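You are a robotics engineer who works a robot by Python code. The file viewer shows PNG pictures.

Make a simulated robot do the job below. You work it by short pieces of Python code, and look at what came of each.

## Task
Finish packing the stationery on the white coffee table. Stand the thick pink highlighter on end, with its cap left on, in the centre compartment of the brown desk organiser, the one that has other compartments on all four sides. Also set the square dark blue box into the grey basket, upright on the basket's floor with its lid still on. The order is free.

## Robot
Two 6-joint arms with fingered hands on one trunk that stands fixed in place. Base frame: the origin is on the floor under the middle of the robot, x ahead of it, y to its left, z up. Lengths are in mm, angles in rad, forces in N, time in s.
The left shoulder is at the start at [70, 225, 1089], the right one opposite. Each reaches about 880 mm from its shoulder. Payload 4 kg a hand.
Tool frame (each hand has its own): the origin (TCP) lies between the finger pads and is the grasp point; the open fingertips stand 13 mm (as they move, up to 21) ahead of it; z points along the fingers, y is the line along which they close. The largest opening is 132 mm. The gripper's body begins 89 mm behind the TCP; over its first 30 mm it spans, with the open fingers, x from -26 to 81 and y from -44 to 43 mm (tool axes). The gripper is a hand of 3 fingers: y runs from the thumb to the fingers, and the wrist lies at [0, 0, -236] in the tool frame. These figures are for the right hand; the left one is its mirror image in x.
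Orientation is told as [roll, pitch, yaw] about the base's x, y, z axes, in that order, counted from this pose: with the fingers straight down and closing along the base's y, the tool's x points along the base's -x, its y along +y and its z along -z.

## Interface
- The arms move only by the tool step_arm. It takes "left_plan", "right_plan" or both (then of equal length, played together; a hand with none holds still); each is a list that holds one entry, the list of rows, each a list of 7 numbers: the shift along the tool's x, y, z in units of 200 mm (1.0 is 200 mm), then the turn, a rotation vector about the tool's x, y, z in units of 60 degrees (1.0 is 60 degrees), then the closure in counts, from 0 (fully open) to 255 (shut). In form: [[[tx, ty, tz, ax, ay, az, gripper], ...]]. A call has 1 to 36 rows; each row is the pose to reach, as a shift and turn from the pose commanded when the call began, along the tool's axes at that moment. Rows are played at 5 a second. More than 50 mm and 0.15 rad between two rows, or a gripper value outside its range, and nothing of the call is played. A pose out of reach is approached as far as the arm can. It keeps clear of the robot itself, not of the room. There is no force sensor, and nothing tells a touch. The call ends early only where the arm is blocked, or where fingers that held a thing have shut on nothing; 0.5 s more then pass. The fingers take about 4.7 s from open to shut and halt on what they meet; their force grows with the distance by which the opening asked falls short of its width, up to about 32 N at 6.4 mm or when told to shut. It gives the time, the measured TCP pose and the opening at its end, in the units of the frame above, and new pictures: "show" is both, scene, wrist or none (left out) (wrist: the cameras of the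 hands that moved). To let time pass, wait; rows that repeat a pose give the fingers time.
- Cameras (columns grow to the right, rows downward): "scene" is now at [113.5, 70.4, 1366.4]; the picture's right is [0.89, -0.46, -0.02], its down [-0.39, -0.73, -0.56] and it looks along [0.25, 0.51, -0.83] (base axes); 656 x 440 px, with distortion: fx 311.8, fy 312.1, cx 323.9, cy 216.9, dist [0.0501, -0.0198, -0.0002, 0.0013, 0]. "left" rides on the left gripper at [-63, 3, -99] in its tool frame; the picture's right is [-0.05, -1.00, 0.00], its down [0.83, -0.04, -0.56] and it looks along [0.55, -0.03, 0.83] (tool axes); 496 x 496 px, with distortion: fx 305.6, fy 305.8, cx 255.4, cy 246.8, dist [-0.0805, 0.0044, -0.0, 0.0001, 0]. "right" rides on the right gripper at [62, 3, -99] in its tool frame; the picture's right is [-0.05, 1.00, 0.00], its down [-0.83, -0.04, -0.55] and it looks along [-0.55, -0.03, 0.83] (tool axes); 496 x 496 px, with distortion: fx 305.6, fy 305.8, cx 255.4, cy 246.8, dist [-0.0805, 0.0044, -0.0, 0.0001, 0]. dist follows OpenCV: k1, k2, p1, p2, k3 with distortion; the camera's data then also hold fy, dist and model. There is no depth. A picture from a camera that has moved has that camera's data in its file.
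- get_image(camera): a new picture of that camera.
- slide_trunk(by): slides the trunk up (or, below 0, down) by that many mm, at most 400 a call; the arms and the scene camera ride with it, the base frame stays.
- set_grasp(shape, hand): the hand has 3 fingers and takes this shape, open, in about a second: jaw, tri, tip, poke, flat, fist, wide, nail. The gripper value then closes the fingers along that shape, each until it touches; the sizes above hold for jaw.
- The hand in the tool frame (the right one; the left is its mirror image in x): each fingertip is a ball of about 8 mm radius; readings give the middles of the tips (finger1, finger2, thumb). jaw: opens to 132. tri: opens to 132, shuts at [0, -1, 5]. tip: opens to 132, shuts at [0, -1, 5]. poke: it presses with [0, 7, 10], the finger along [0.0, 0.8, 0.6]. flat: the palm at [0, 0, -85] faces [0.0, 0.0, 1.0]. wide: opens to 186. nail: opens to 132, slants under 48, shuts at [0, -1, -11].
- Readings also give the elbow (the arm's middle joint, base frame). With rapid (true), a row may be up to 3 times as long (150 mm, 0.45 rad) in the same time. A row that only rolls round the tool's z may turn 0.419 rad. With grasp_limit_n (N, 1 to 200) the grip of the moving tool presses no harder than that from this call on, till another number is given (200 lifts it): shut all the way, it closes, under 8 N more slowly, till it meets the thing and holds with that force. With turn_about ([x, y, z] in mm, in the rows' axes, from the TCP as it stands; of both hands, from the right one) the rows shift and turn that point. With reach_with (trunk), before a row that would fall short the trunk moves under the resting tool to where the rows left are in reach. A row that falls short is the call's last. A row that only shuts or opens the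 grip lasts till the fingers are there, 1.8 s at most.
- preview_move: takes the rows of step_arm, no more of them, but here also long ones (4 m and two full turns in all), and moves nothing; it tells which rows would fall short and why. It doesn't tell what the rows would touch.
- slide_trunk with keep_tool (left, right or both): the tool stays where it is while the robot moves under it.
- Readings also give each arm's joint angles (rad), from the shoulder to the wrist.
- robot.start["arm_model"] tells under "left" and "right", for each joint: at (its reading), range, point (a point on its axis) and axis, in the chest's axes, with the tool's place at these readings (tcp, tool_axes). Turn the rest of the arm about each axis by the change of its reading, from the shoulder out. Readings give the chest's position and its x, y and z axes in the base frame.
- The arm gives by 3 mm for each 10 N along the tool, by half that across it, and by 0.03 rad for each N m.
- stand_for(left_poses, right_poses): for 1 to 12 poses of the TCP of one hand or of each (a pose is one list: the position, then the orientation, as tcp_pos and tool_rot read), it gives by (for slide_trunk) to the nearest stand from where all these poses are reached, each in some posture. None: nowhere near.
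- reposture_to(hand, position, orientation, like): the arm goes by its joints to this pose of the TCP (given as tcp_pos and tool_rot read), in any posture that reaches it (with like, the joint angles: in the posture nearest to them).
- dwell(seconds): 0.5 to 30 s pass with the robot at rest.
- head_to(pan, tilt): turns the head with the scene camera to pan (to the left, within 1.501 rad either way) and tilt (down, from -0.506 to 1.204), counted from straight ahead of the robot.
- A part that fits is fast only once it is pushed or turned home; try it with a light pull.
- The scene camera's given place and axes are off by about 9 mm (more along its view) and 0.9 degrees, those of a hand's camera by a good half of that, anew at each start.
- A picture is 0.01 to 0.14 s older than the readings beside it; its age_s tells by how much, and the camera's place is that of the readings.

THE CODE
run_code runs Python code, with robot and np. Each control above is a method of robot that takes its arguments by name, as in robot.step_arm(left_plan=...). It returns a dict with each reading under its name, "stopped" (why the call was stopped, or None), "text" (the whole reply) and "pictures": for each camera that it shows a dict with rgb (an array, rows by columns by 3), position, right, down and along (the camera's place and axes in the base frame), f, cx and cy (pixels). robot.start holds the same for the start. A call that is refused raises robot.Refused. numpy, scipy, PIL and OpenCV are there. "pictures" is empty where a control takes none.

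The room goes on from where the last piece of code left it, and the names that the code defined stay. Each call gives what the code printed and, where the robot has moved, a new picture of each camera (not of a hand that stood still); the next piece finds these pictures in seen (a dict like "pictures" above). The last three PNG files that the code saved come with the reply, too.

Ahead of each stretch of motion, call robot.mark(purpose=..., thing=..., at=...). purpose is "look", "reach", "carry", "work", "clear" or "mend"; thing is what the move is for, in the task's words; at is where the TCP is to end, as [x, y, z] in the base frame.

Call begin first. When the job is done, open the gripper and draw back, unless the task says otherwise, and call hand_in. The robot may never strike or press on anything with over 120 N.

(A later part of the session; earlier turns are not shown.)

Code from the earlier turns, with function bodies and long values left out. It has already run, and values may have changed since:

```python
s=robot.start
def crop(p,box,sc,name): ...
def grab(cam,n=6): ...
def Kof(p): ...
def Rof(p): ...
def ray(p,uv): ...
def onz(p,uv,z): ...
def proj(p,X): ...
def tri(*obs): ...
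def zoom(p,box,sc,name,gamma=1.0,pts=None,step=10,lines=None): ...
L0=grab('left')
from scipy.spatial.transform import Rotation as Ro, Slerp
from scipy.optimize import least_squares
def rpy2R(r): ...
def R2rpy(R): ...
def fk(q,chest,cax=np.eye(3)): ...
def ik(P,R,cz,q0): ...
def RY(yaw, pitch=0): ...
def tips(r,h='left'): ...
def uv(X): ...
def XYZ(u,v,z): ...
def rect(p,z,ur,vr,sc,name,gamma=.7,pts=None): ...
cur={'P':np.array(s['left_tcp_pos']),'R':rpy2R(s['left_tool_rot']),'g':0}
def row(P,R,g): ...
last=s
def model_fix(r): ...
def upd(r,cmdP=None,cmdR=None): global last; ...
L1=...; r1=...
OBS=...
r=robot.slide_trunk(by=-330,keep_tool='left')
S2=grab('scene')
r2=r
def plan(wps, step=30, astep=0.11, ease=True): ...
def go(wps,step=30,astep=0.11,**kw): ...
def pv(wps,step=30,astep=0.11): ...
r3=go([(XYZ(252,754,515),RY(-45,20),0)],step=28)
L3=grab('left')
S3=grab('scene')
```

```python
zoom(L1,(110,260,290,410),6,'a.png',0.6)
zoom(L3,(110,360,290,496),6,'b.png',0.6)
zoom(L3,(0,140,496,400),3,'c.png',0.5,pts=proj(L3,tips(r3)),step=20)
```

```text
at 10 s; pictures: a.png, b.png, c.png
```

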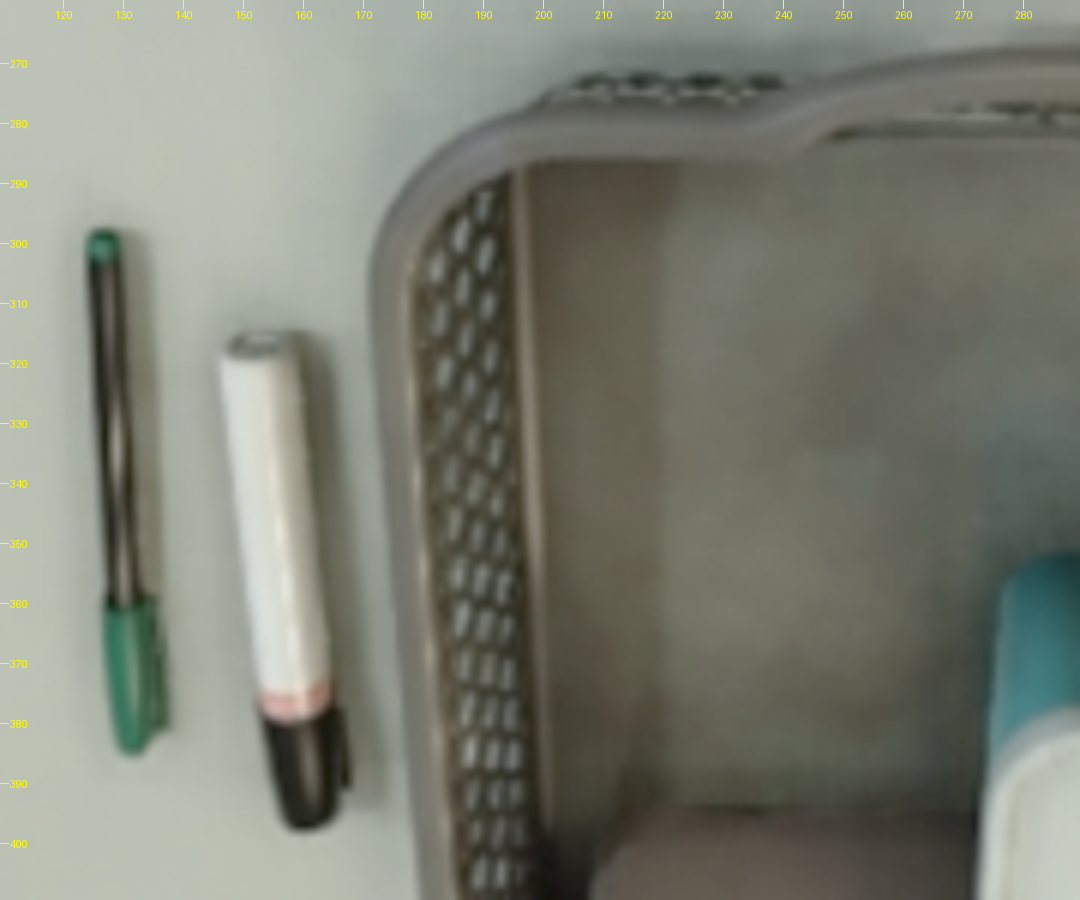

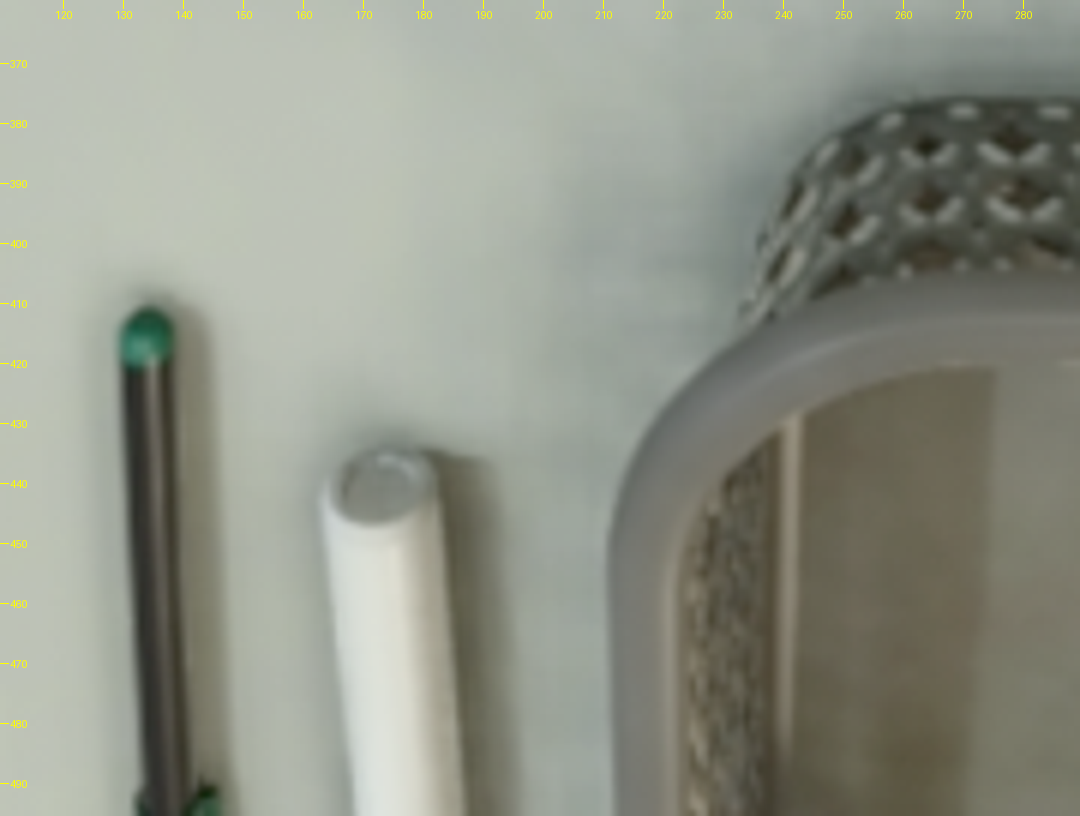

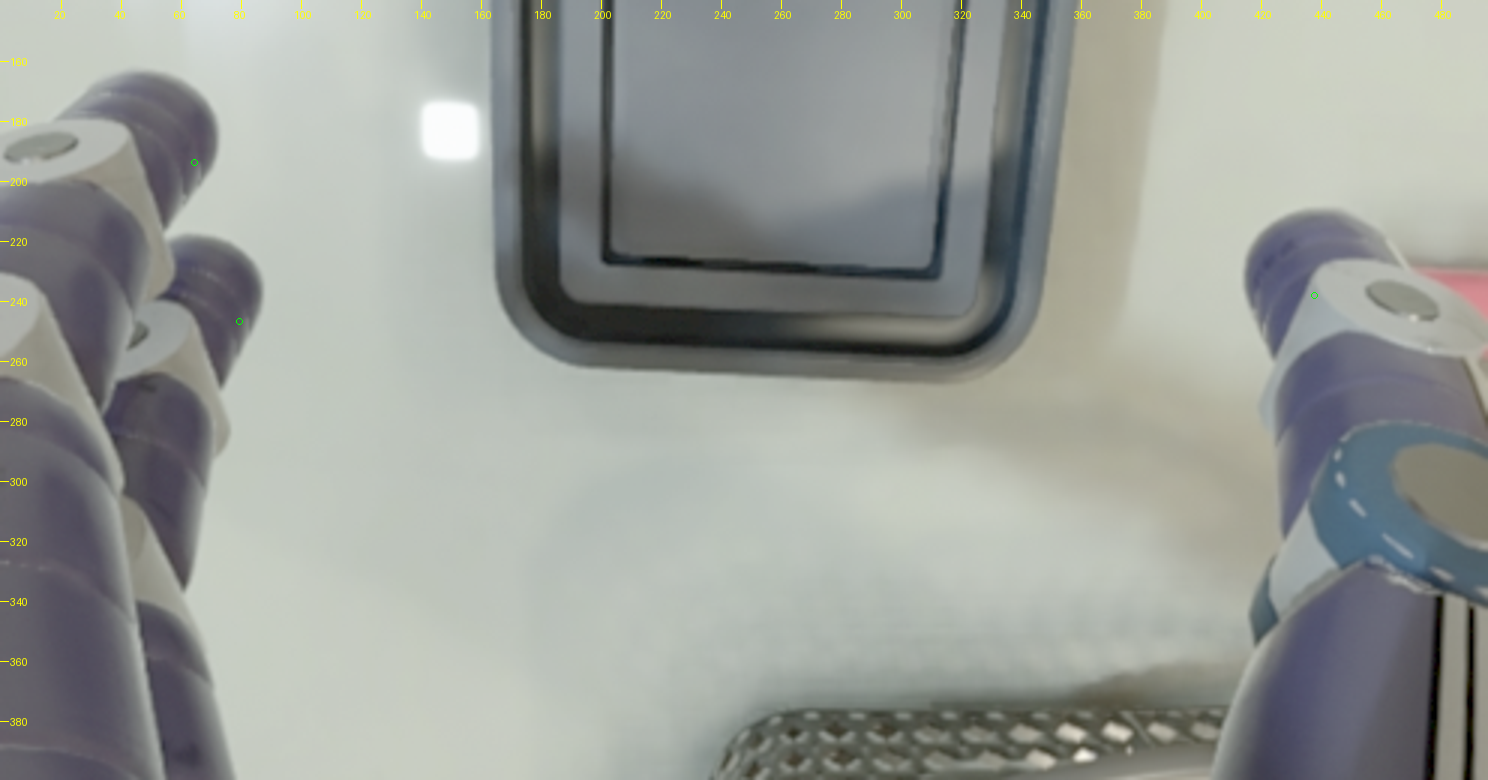

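```python
PIC={'L0':L0,'L1':L1,'L3':L3};RD={'L0':s,'L1':r1,'L3':r3}
for k in PIC:
    R=rpy2R(RD[k]['left_tool_rot']);print(k,R.T@(PIC[k]['position']-RD[k]['left_tcp_pos']),R.T@PIC[k]['along'],R.T@PIC[k]['right'])
OBS.update({'g1':{'L1':(156.5,101.5),'L3':(201.2,107.3)},'g2':{'L1':(223.3,104.3),'L3':(324.3,115.3)},'g3':{'L1':(222,171.3),'L3':(312.8,233)},'g4':{'L1':(158.7,169),'L3':(199.8,227.7)},
'mk':{'L1':(152.3,317),'L3':(172.8,440.6)},'gp':{'L1':(126.7,300.4),'L3':(134,415.6)}})
TIPOBS=[('L3',0,(49.5,186)),('L3',1,(67,238)),('L3',2,(437,231.5)),('L1',0,(49.5,186)),('L1',1,(67,238)),('L1',2,(437,231.5)),('L0',0,(49.5,186)),('L0',1,(67,238)),('L0',2,(437,231.5))]
def corr(p,he,d=np.zeros(6)):
    q=dict(p);R=Rof(p);q['position']=p['position']+R@he[:3]+d[:3];R2=Ro.from_rotvec(d[3:]).as_matrix()@R@Ro.from_rotvec(he[3:]).as_matrix()
    q['right'],q['down'],q['along']=R2.T;return q
SAMEZ=[['nearR','nearM','nearL','farR'],['g1','g2','g3','g4'],['lowfarR','lowfarM']]
def BA(tipw=4.0,show=True):
    names=[n for n in OBS if sum(k in PIC for k in OBS[n])>1];ks=list(PIC)
    X0=np.array([tri(*[(PIC[k],v) for k,v in OBS[n].items() if k in PIC])[0] for n in names])
    def un(x): return x[:6],x[6:6+6*len(ks)].reshape(-1,6),x[6+6*len(ks):].reshape(-1,3)
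    def f(x):
        he,ds,X=un(x);C={k:corr(PIC[k],he,ds[i]) for i,k in enumerate(ks)}
        res=[he[:3]/4,he[3:]/.008,(ds[:,:3]/.9).ravel(),(ds[:,3:]/.003).ravel()]
        for i,n in enumerate(names):
            for k,v in OBS[n].items():
                if k in C: res.append((proj(C[k],X[i])[0]-v)/.6)
        for k,j,v in TIPOBS: res.append((proj(corr(PIC[k],he),tips(RD[k])[j])[0]-v)/tipw)
        for g in SAMEZ:
            z=np.array([X[names.index(n),2] for n in g]);res.append((z-z.mean())/1.0)
        return np.concatenate(res)
    sol=least_squares(f,np.r_[np.zeros(6+6*len(ks)),X0.ravel()],x_scale='jac',loss='soft_l1',f_scale=2)
    he,ds,X=un(sol.x);cov=np.sqrt(np.diag(np.linalg.inv(sol.jac.T@sol.jac)));sh,_,sX=un(cov)
    if show:
        print('he',he,'+-',sh,'cost',sol.cost,len(sol.fun));print(ds)
        for n,x,sx in zip(names,X,sX): print(n,uv(x),sx.round(1))
    return he,{k:corr(PIC[k],he,ds[i]) for i,k in enumerate(ks)},dict(zip(names,X))
he,C,XS=BA(1000)
he,C,XS=BA(4)
zt=np.mean([XS[g][2] for g in ['g1','g2','g3','g4']])
rect(C['L3'],zt,(200,360),(670,830),6,'a.png')
rect(C['L1'],zt,(200,360),(670,830),6,'b.png')
```

```text
L0 [-62.48    3.118 -98.604] [ 0.555 -0.03   0.832] [-0.052 -0.999 -0.001]
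L1 [-62.482   2.791 -99.897] [ 0.553 -0.031  0.833] [-0.054 -0.999 -0.001]
L3 [-61.037   3.442 -99.133] [ 0.554 -0.028  0.832] [-0.053 -0.999  0.002]
he [-0.334  3.352  2.847 -0.007 -0.003 -0.   ] +- [3.996 3.44  4.065 0.005 0.006 0.006] cost 4.45150858048781 116
[[-0.07  -0.163  0.278 -0.     0.001 -0.   ]
 [-0.64   0.453 -0.428  0.001  0.001 -0.001]
 [ 0.727 -0.281  0.142 -0.001 -0.001  0.001]]
nearR [-95.3 641.4 497.1] [4.2 6.1 7.2]
nearM [-159.   640.6  496.6] [4.9 6.9 7.3]
nearL [-189.2  639.5  496.5] [5.3 7.3 7.3]
farR [-97.1 706.  496.4] [4.1 6.8 7.2]
lowfarR [-96.2 703.9 470.3] [4.2 6.8 7.5]
lowfarM [-127.2  702.3  470.1] [4.4 7.2 7.5]
farM [-161.1  701.6  495. ] [4.7 7.6 7.4]
scratch [-149.7  571.9  446.4] [5.5 6.4 8.3]
labelA [-147.8  567.1  445.1] [5.5 6.3 8.3]
labelB [-147.4  557.6  445.6] [5.6 6.2 8.3]
g1 [303.8 785.2 458.5] [4.1 3.9 5.3]
g2 [303.2 721.7 458.5] [3.9 3.8 5.2]
g3 [240.6 722.1 458.3] [4.1 3.7 5.2]
g4 [240.8 785.3 458.4] [4.1 3.9 5.3]
mk [ 42.6 816.8 417.4] [5.1 5.1 6.2]
gp [ 63.2 851.3 412.3] [5.1 5.4 6.4]
he [ 2.7    2.605  4.747 -0.007 -0.003 -0.001] +- [1.127 0.819 0.923 0.005 0.006 0.004] cost 6.55746238164831 116
[[-0.091 -0.206  0.277 -0.     0.001 -0.   ]
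 [-0.565  0.452 -0.425  0.001  0.001 -0.001]
 [ 0.673 -0.236  0.14  -0.001 -0.001  0.001]]
nearR [-92.3 638.5 497.1] [2.2 2.2 3.1]
nearM [-155.6  637.6  496.7] [2.7 2.7 3.2]
nearL [-185.5  636.5  496.6] [3.  3.  3.2]
farR [-94.1 702.6 496.5] [2.  2.5 3. ]
lowfarR [-93.3 700.5 470.5] [2.2 2.5 3.2]
lowfarM [-124.   698.9  470.3] [2.4 2.8 3.2]
farM [-157.7  698.2  495.1] [2.5 3.1 3.4]
scratch [-146.2  569.5  446.9] [3.6 2.7 4.2]
labelA [-144.3  564.6  445.7] [3.6 2.7 4.2]
labelB [-143.9  555.3  446.1] [3.7 2.7 4.2]
g1 [304.  782.1 456.6] [1.4 1.2 3.3]
g2 [303.5 718.5 456.6] [1.1 1.3 3.2]
g3 [240.9 718.9 456.4] [1.2 1.1 3.2]
g4 [241.  782.1 456.5] [1.1 1.4 3.3]
mk [ 43.  813.4 415.6] [2.  3.5 4.5]
gp [ 63.6 847.9 410.6] [1.8 3.9 4.8]
at 10 s; pictures: a.png, b.png
```

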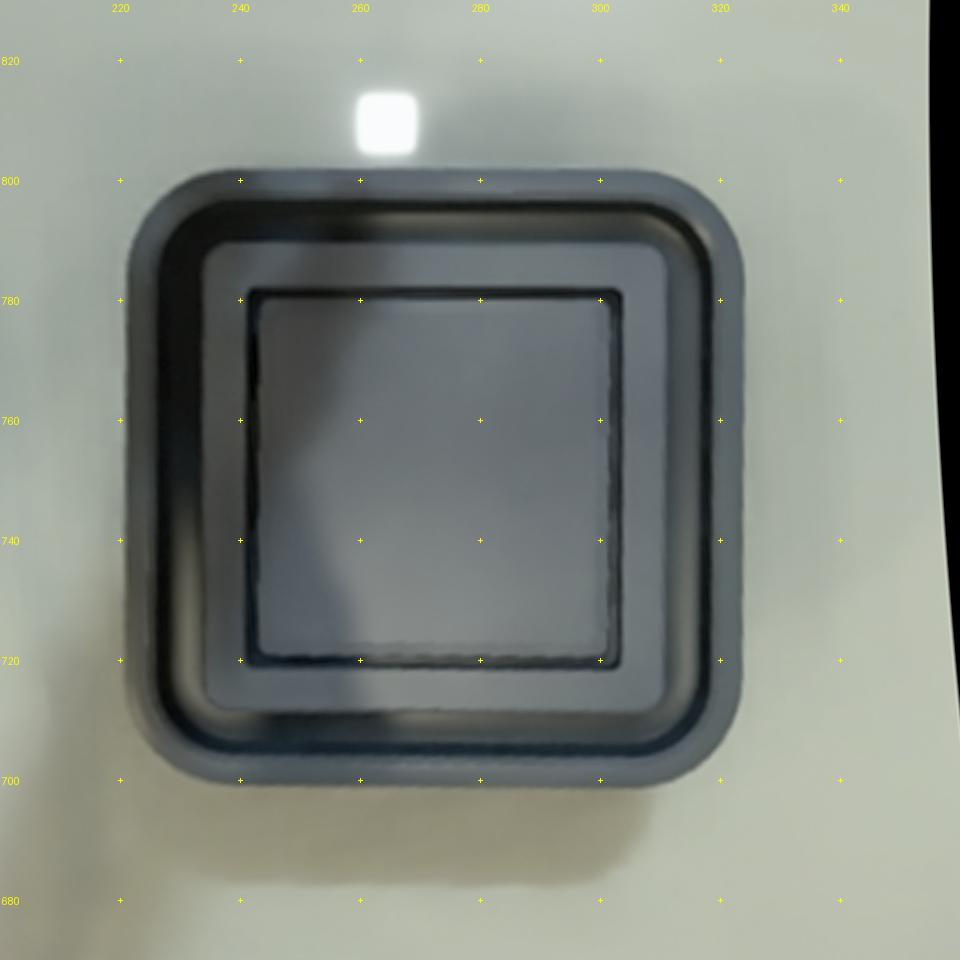

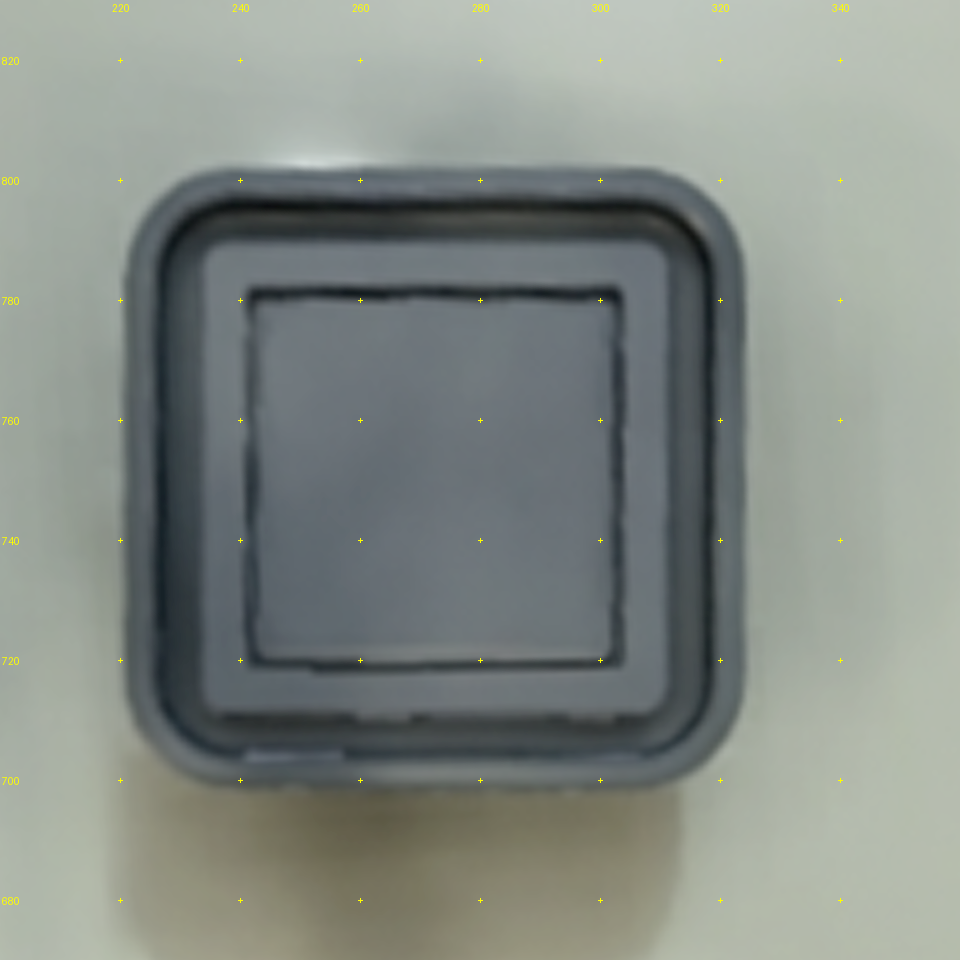

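```python
S2b=S2
zoom(S2,(458,152,520,210),16,'a.png',0.45,step=5)
zoom(S2,(320,120,445,250),8,'b.png',0.6)
zoom(S3,(455,100,535,210),10,'c.png',0.5,step=5)
```

```text
at 10 s; pictures: a.png, b.png, c.png
```

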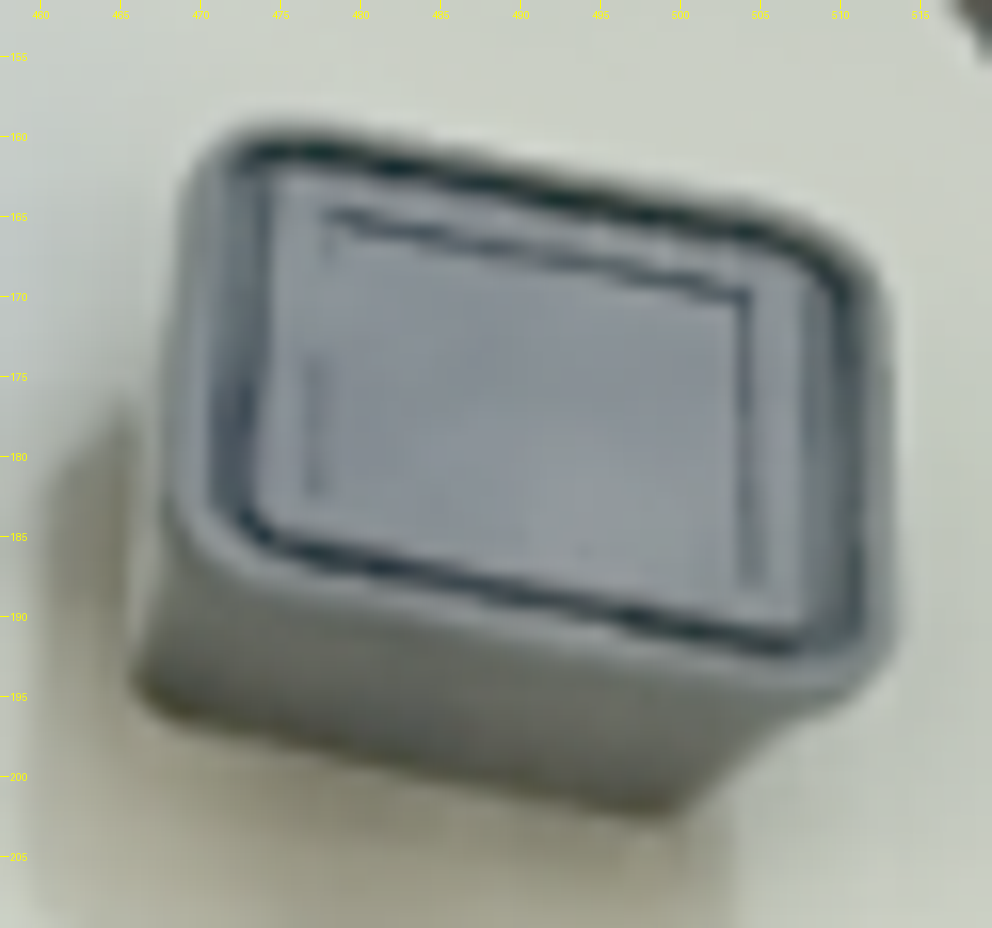

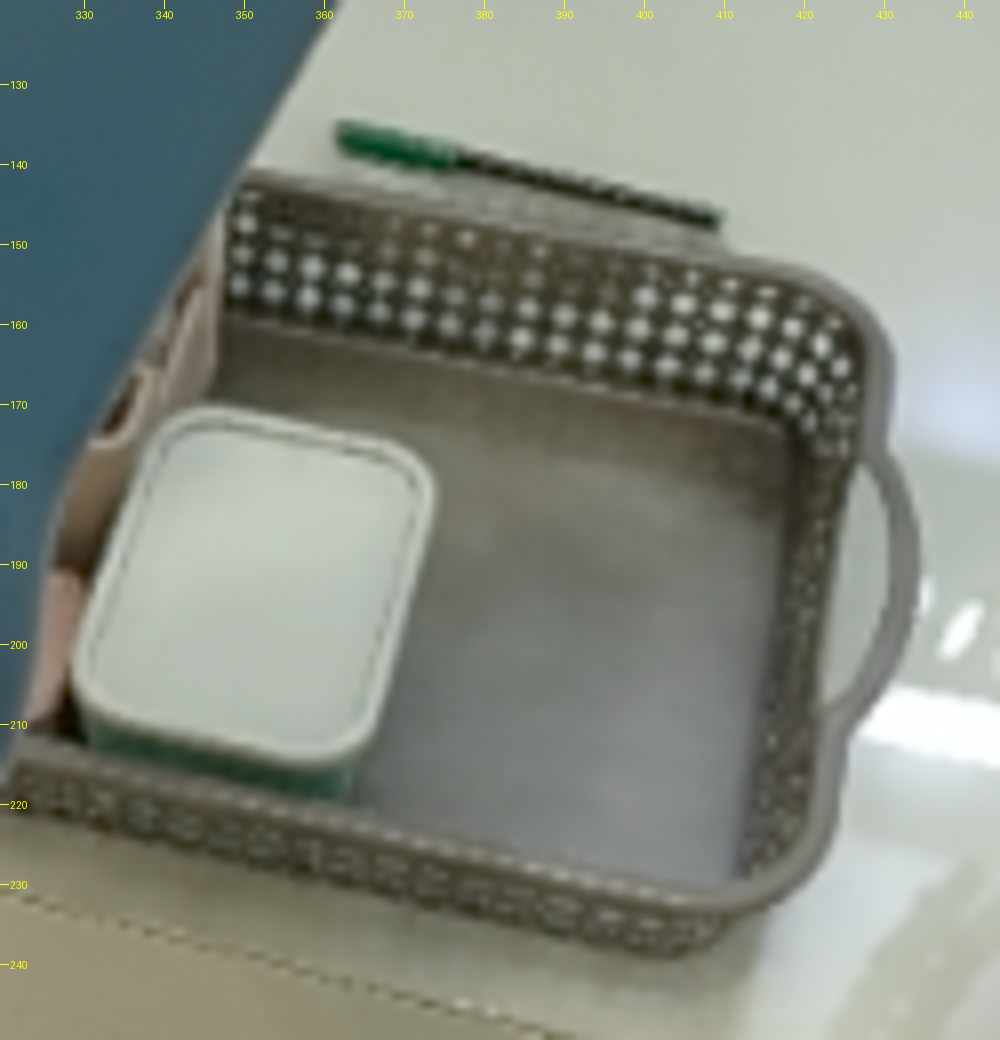

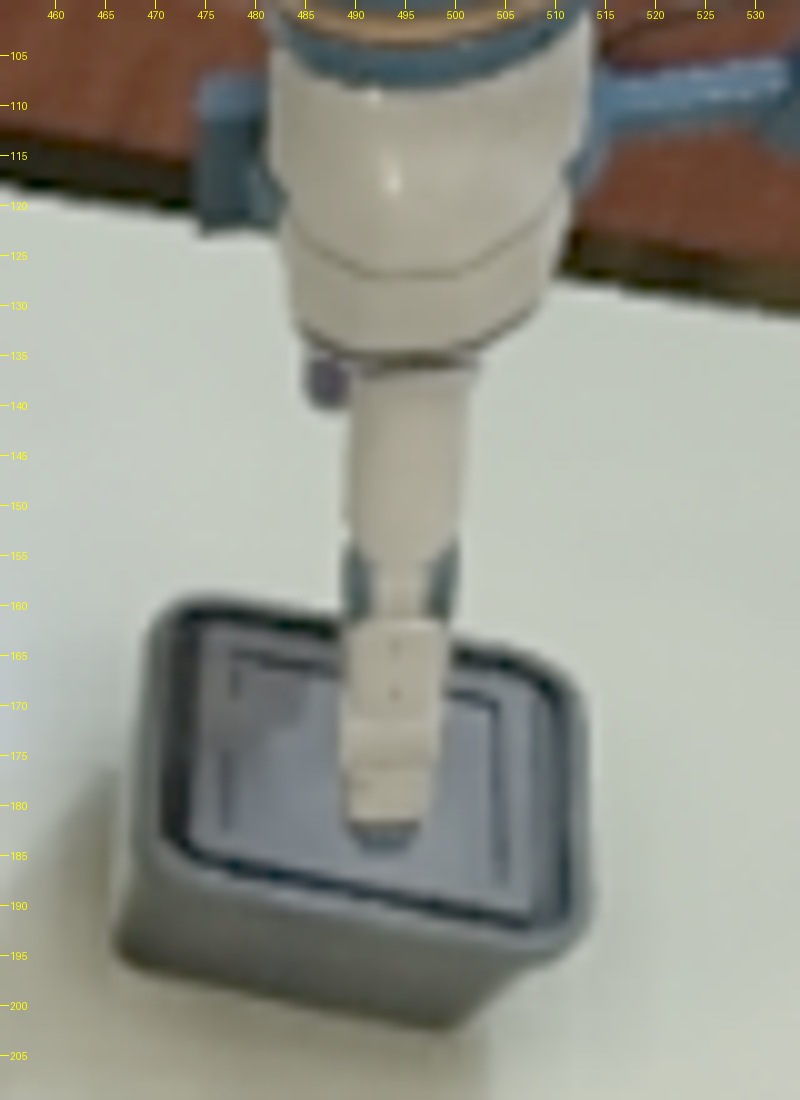

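```python
SO=[(XS['g1'],(504.6,169.6)),(XS['g2'],(504.9,188.8)),(XS['g3'],(476.3,183)),(XS['g4'],(477.4,164.2)),(XS['gp'],(408.5,146.8)),(tips(r3)[2],(492.7,180.5)),(tips(r3)[1],(487.5,137.6)),(tips(r2)[2],(522.5,150.3)),(XS['nearR'],(337.8,165.5))]
def fs(x): 
    c=corr(S2,x);return np.concatenate([x[:3]/15,x[3:]/.03]+[(proj(c,X)[0]-v)/.6 for X,v in SO])
sol=least_squares(fs,np.zeros(6),x_scale='jac');hs=sol.x;print(hs,sol.fun.round(1))
CS=corr(S2,hs)
def rsq(uc,vc,z,a,b,r):
    pts=[]
    for k,(sx,sy) in enumerate([(1,1),(-1,1),(-1,-1),(1,-1)]):
        for t in np.linspace(0,90,7)+90*k: pts.append(XYZ(uc+sx*(a-r)+r*np.cos(np.radians(t)),vc+sy*(b-r)+r*np.sin(np.radians(t)),z))
    return np.array(pts+pts[:1])
zoom(S2,(458,152,520,210),16,'a.png',0.45,step=5,lines=[proj(CS,rsq(272.4,750.4,z,a,a,rr)) for z,a,rr in [(457,51.3,18),(407,44,12)]])
rect(CS,407,(-120,380),(480,880),2,'b.png')
rect(C['L1'],407,(-120,380),(480,880),2,'c.png')
```

```text
[  5.837  -5.67  -11.673  -0.001   0.016  -0.003] [ 0.4 -0.4 -0.8 -0.   0.5 -0.1 -0.3 -0.  -0.8 -0.9  1.1 -0.8  0.9  0.3 -1.   0.2 -0.1  0.7  0.5  0.7 -0.1 -0.1 -0.2 -0.2]
at 10 s; pictures: a.png, b.png, c.png
```

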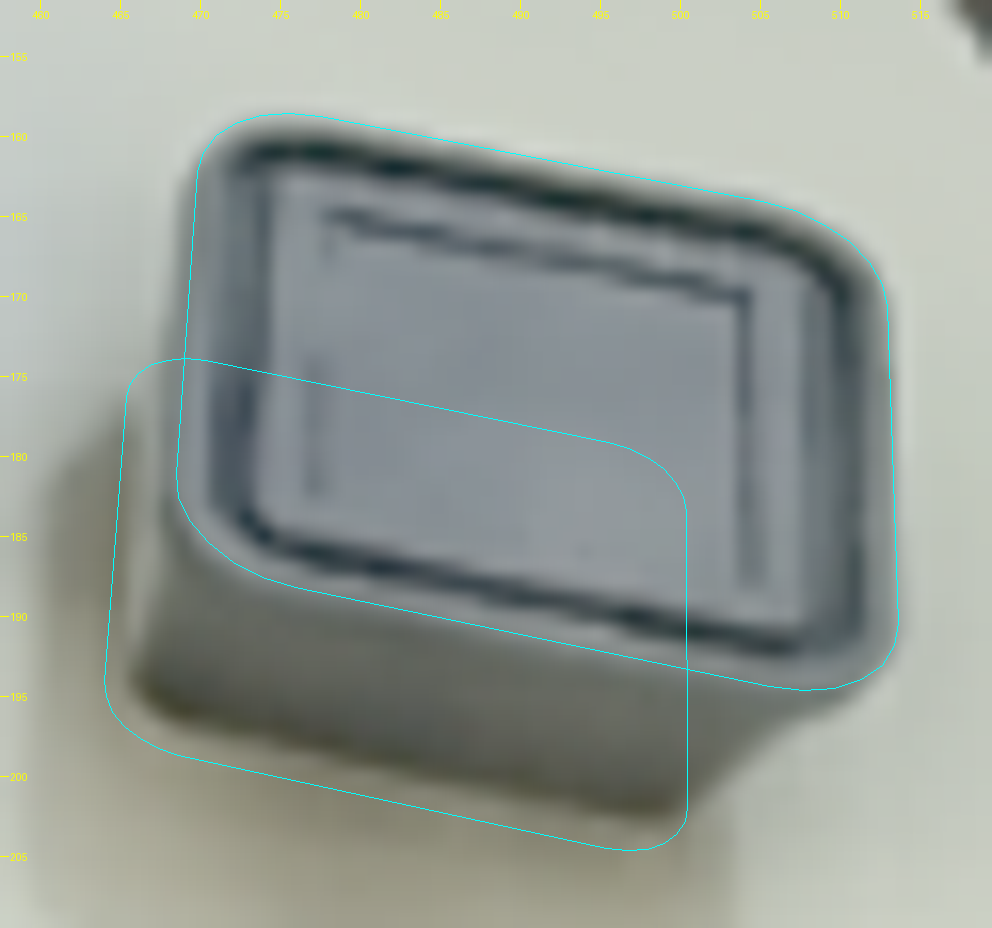

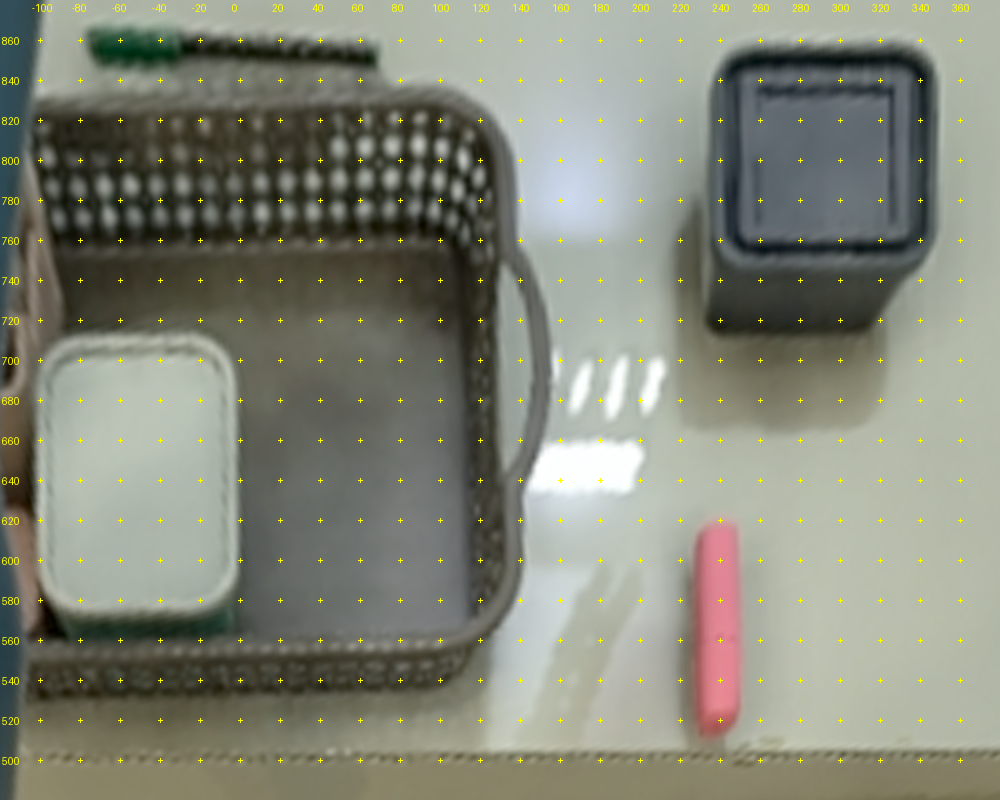

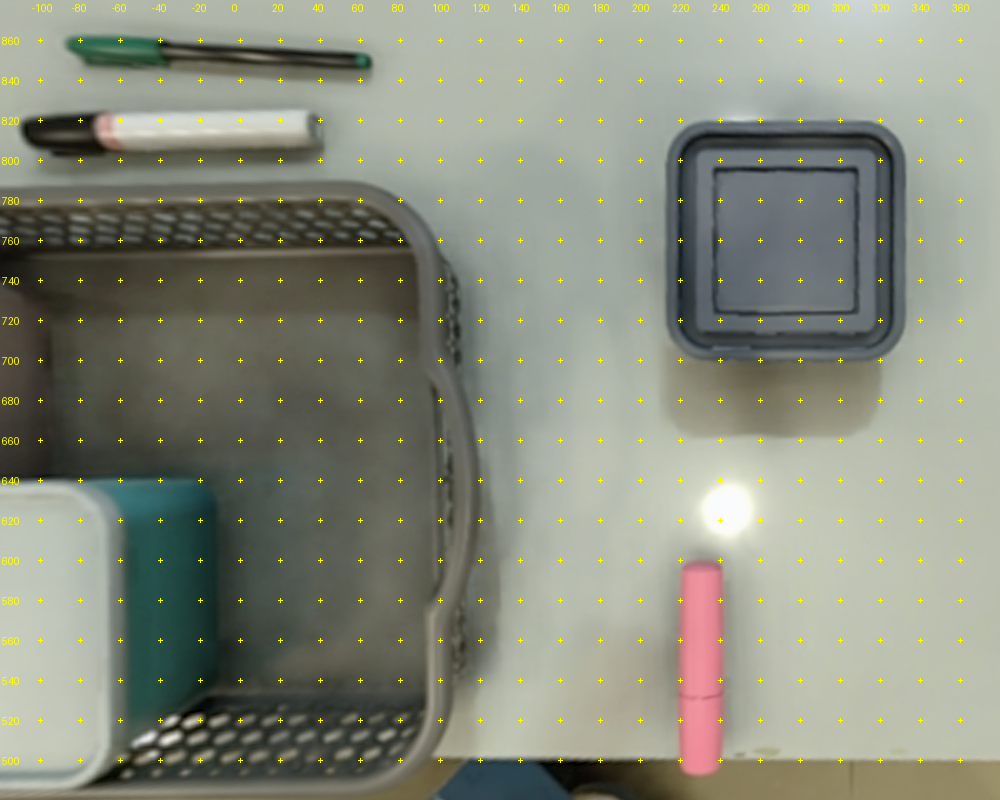

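```python
Pg=XYZ(273,750.5,449.5);Rb=RY(-45,20)
robot.mark(purpose='reach',thing='square dark blue box',at=Pg.tolist())
r=go([(XYZ(263,750.5,480),Rb,0,20),(Pg,Rb,0,12),(Pg,Rb,255)],grasp_limit_n=20)
r4=r;print(r['left_fingertips'],[uv(t) for t in tips(r)])
L4=grab('left');S4=grab('scene')
zoom(S4,(450,130,535,220),10,'a.png',0.5,step=5)
zoom(L4,(0,60,496,440),2,'b.png',0.6,step=20,pts=proj(corr(L4,he),tips(r)))
```

```text
stopped None t 13.7 tcp [725.3, 338.6, 447.3] uv [273.4 752.3 447.3] rot [-0.003, -0.344, -0.786] w 95.6 q [1.845, 0.305, 0.0, 0.782, 0.295, -0.895, 0.314] chest [15.1, 0.7, 757.7]
[[-11.9, 55.7, 6.4], [11.3, 53.0, 4.9], [-0.2, -59.1, 4.8]] [array([286.9, 808. , 445.1]), array([264.5, 805.3, 438.7]), array([275.1, 693.2, 443. ])]
at 14 s; pictures: scene, left, a.png, b.png
```

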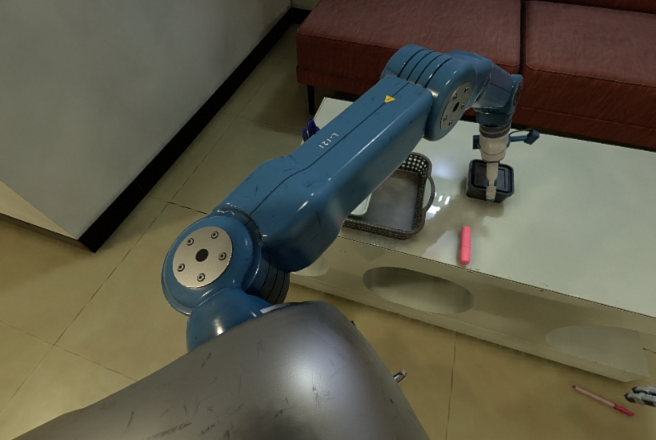

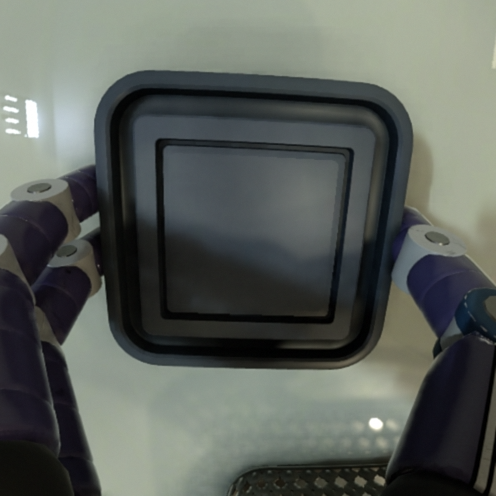

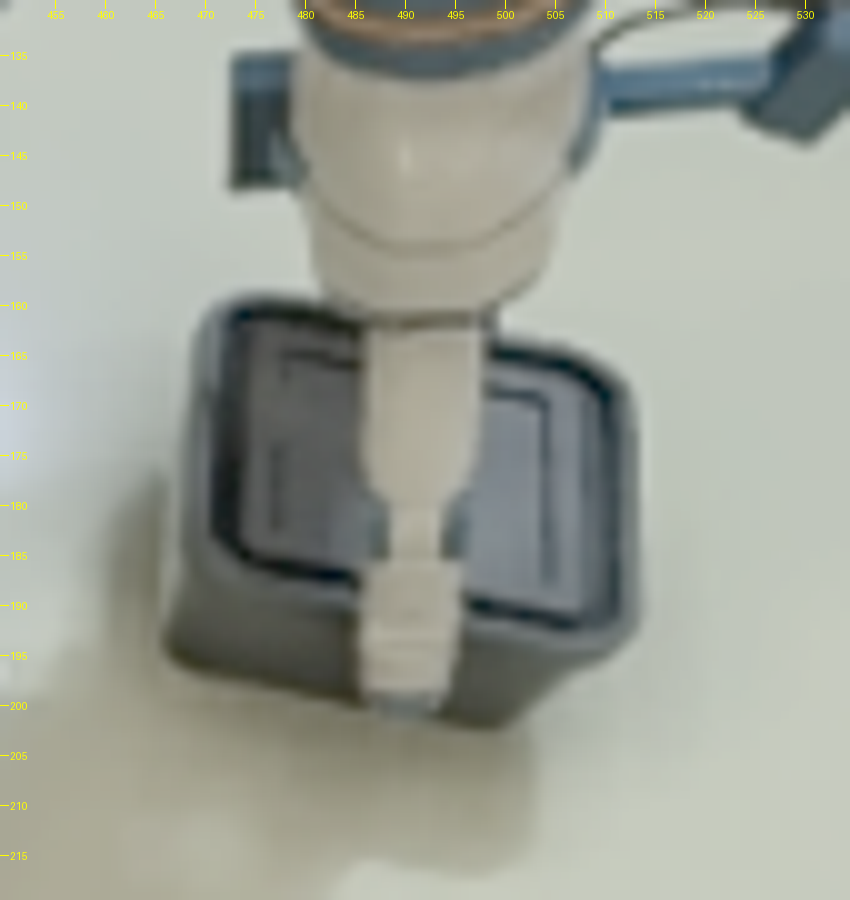

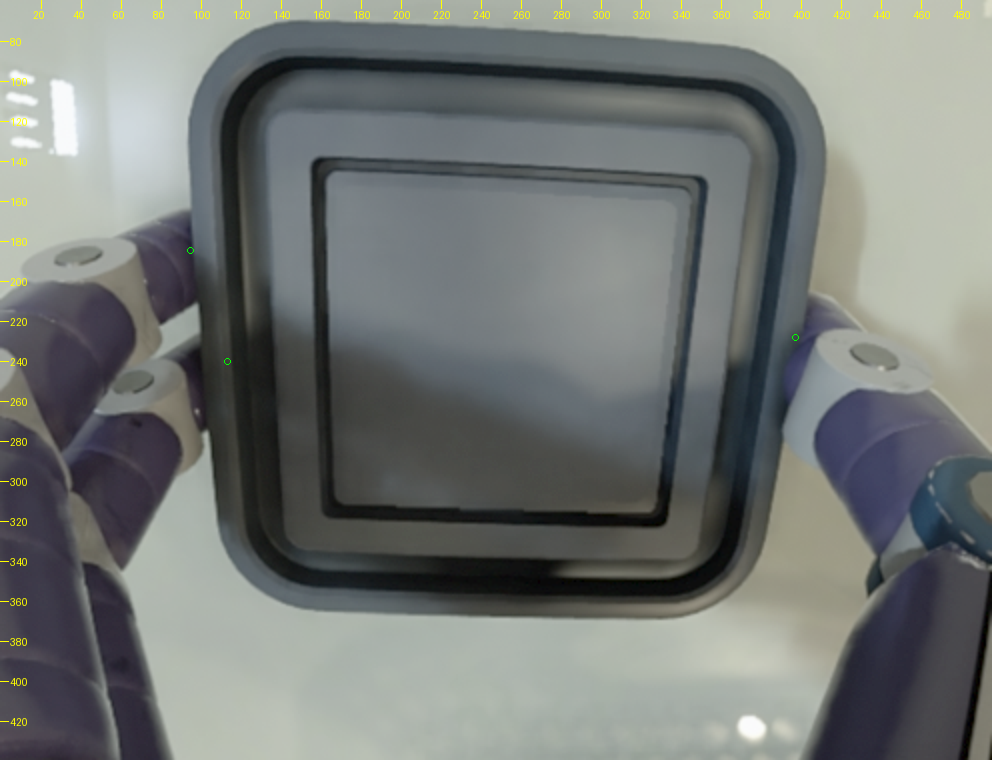

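```python
Pp=XYZ(61,665,452)
pv([(XYZ(270,749,470),Rb,255,10),(XYZ(255,742,530),Rb,255,22),(XYZ(61,665,530),Rb,255,35),(Pp,Rb,255,15)])
robot.mark(purpose='carry',thing='square dark blue box',at=Pp.tolist())
r5=go([(XYZ(272,750,470),Rb,255,10),(XYZ(258,744,532),Rb,255,22)])
L5=grab('left');S5=grab('scene')
zoom(S5,(440,100,545,220),8,'a.png',0.5,step=5)
```

```text
18 every row is in reach
left fingertips at the last pose, as now bent (base frame): [[563.0, 458.0, 449.0], [545.0, 472.0, 442.0], [474.0, 385.0, 447.0]]
stopped None t 15.4 tcp [710.7, 343.5, 531.4] uv [259.6 745.4 531.4] rot [-0.002, -0.344, -0.786] w 94.2 q [2.079, 0.339, 0.0, 0.951, 0.187, -0.935, 0.372] chest [15.1, 0.6, 757.7]
at 15 s; pictures: scene, left, a.png
```

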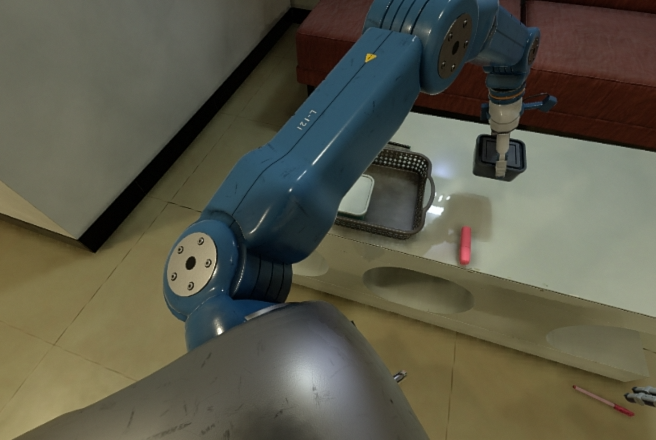

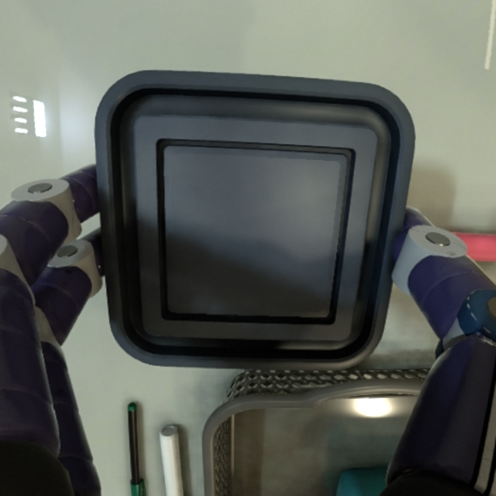

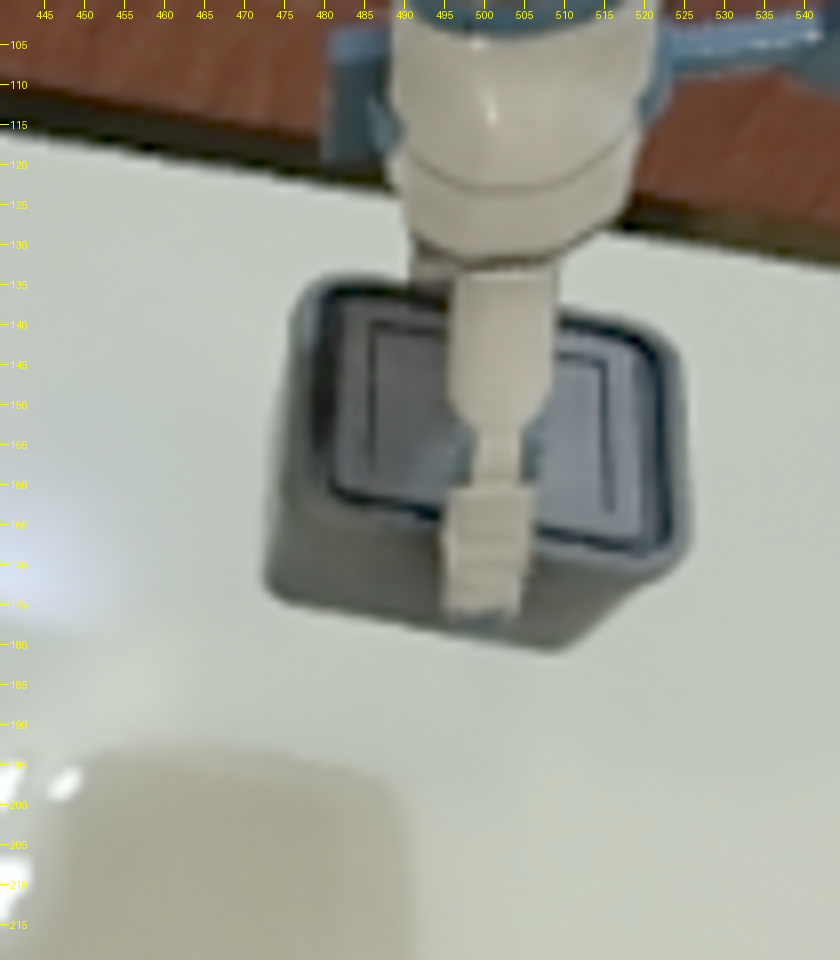

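```python
def ikr(P,R,q0,cz=None):
    # IK in the frame of the readings
    cz=last['chest position'][2] if cz is None else cz
    Rf=Ro.from_rotvec([0,-.019,0]).as_matrix();P=np.array(P,float)
    return ik(Rf@P+[3,0,0],Rf@R,cz,q0)
for z in (532,452): print(ikr(XYZ(61,665,z),Rb,last['left_joint angles'])[:2])
r6=go([(XYZ(235,735,535),Rb,255,25),(XYZ(80,673,535),Rb,255,35),(XYZ(61,665,532),Rb,255,25)])
L6=grab('left');S6=grab('scene')
zoom(S6,(320,90,460,250),7,'a.png',0.6)
zoom(L6,(0,0,496,496),2,'b.png',0.55,step=20)
```

```text
(array([ 2.769,  1.074,  0.   ,  1.753, -0.881, -0.826,  0.809]), np.float64(2.7707112815734854e-13))
(array([ 2.51 ,  1.014,  0.   ,  1.719, -0.757, -0.59 ,  0.677]), np.float64(3.1810289972922147e-13))
stopped None t 17.4 tcp [515.8, 426.6, 531.0] uv [ 63.1 666.4 531. ] rot [-0.001, -0.345, -0.787] w 94.2 q [2.763, 1.072, 0.0, 1.754, -0.883, -0.82, 0.812] chest [15.1, 0.6, 757.7]
at 17 s; pictures: scene, left, a.png, b.png
```

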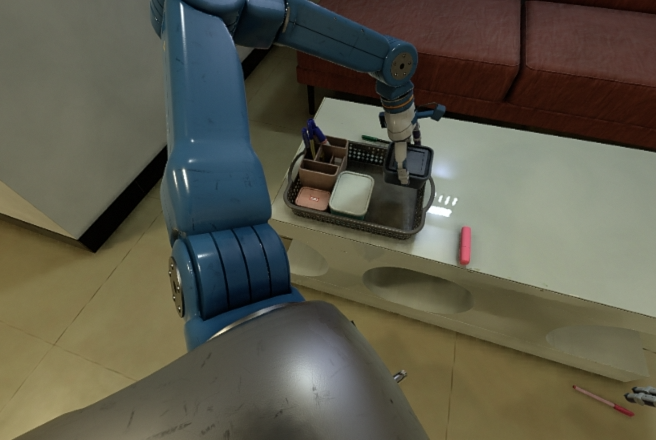

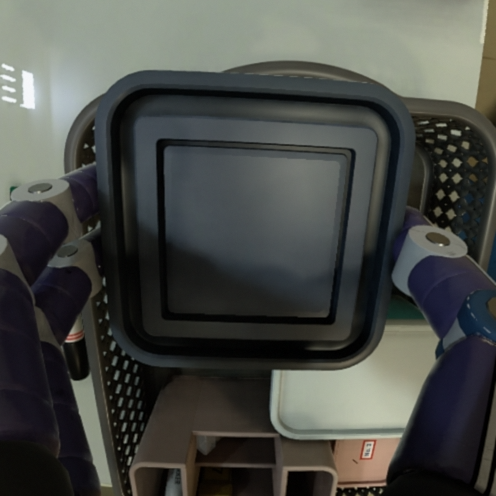

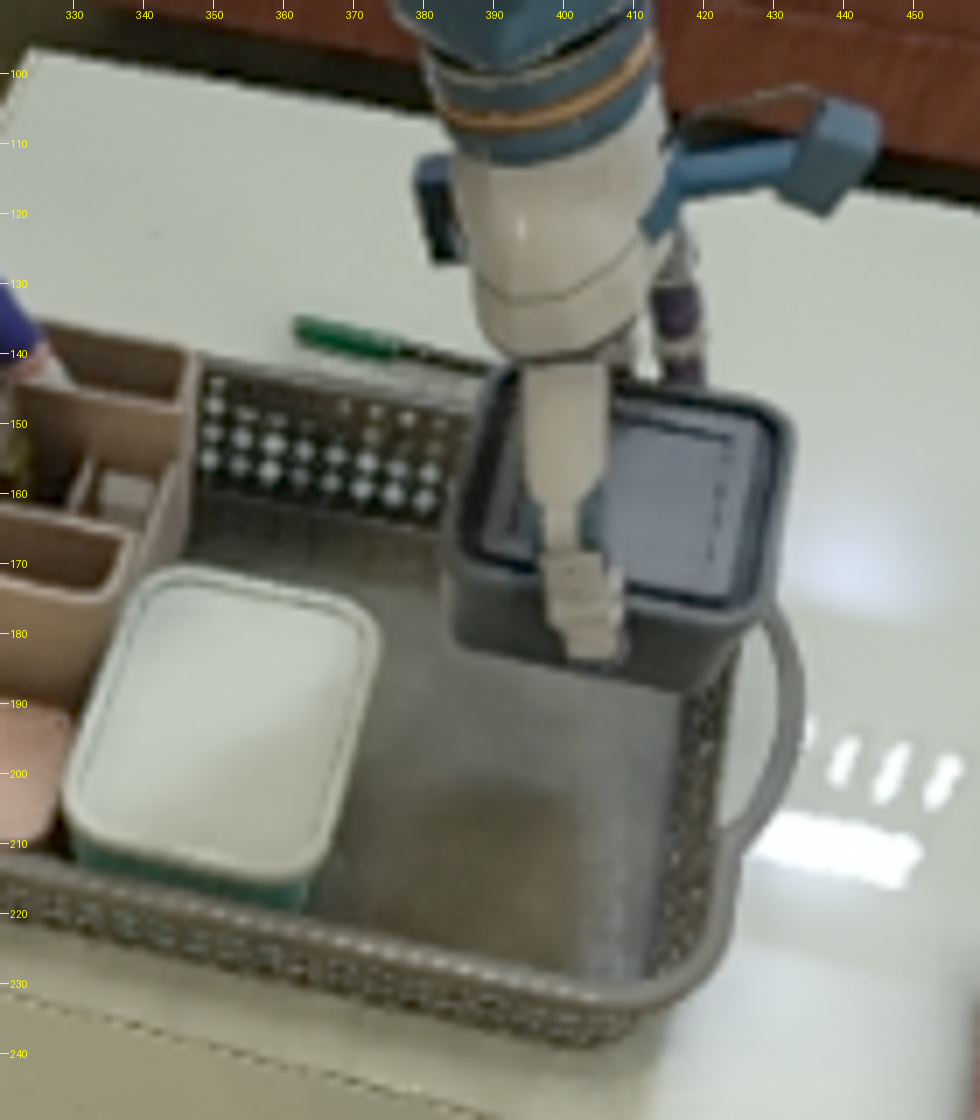

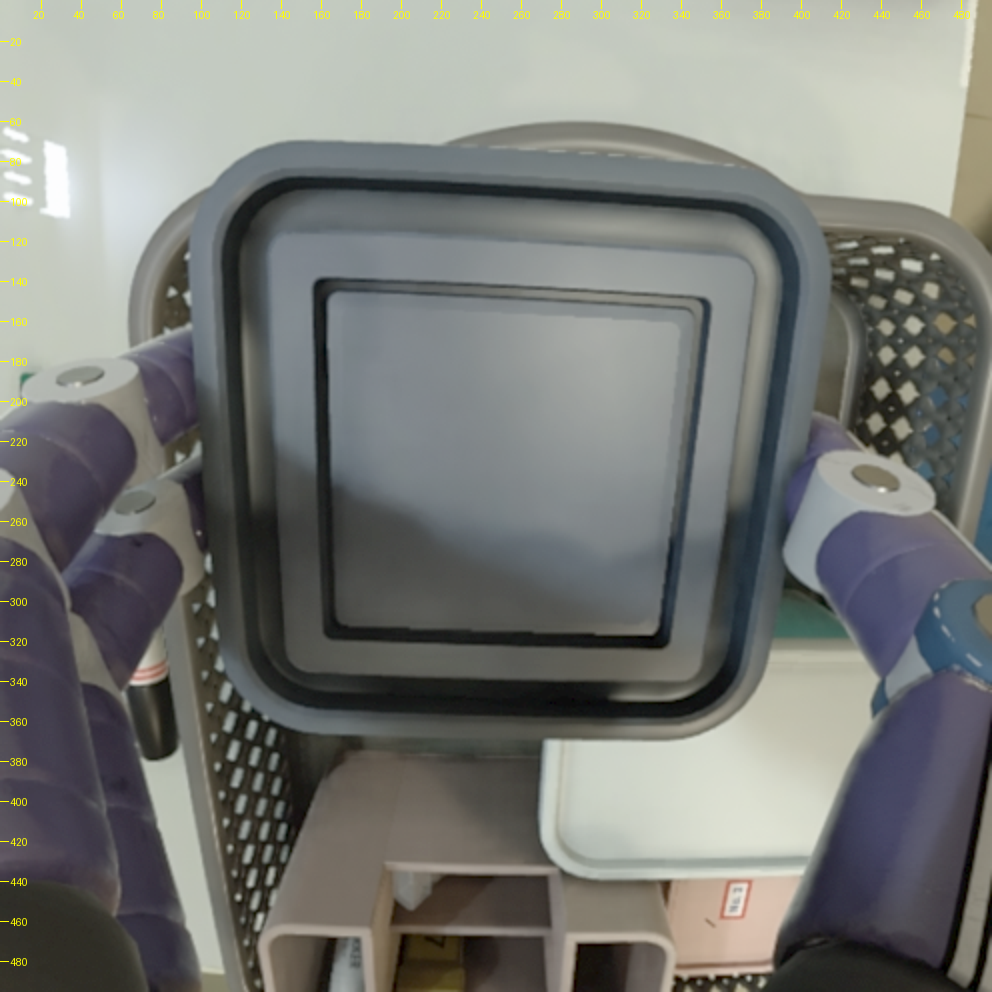

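```python
zoom(L6,(120,400,390,496),5,'a.png',0.55)
zoom(L4,(140,120,370,340),4,'b.png',0.55)
zoom(L5,(110,360,290,496),6,'c.png',0.6)
```

```text
at 17 s; pictures: a.png, b.png, c.png
```

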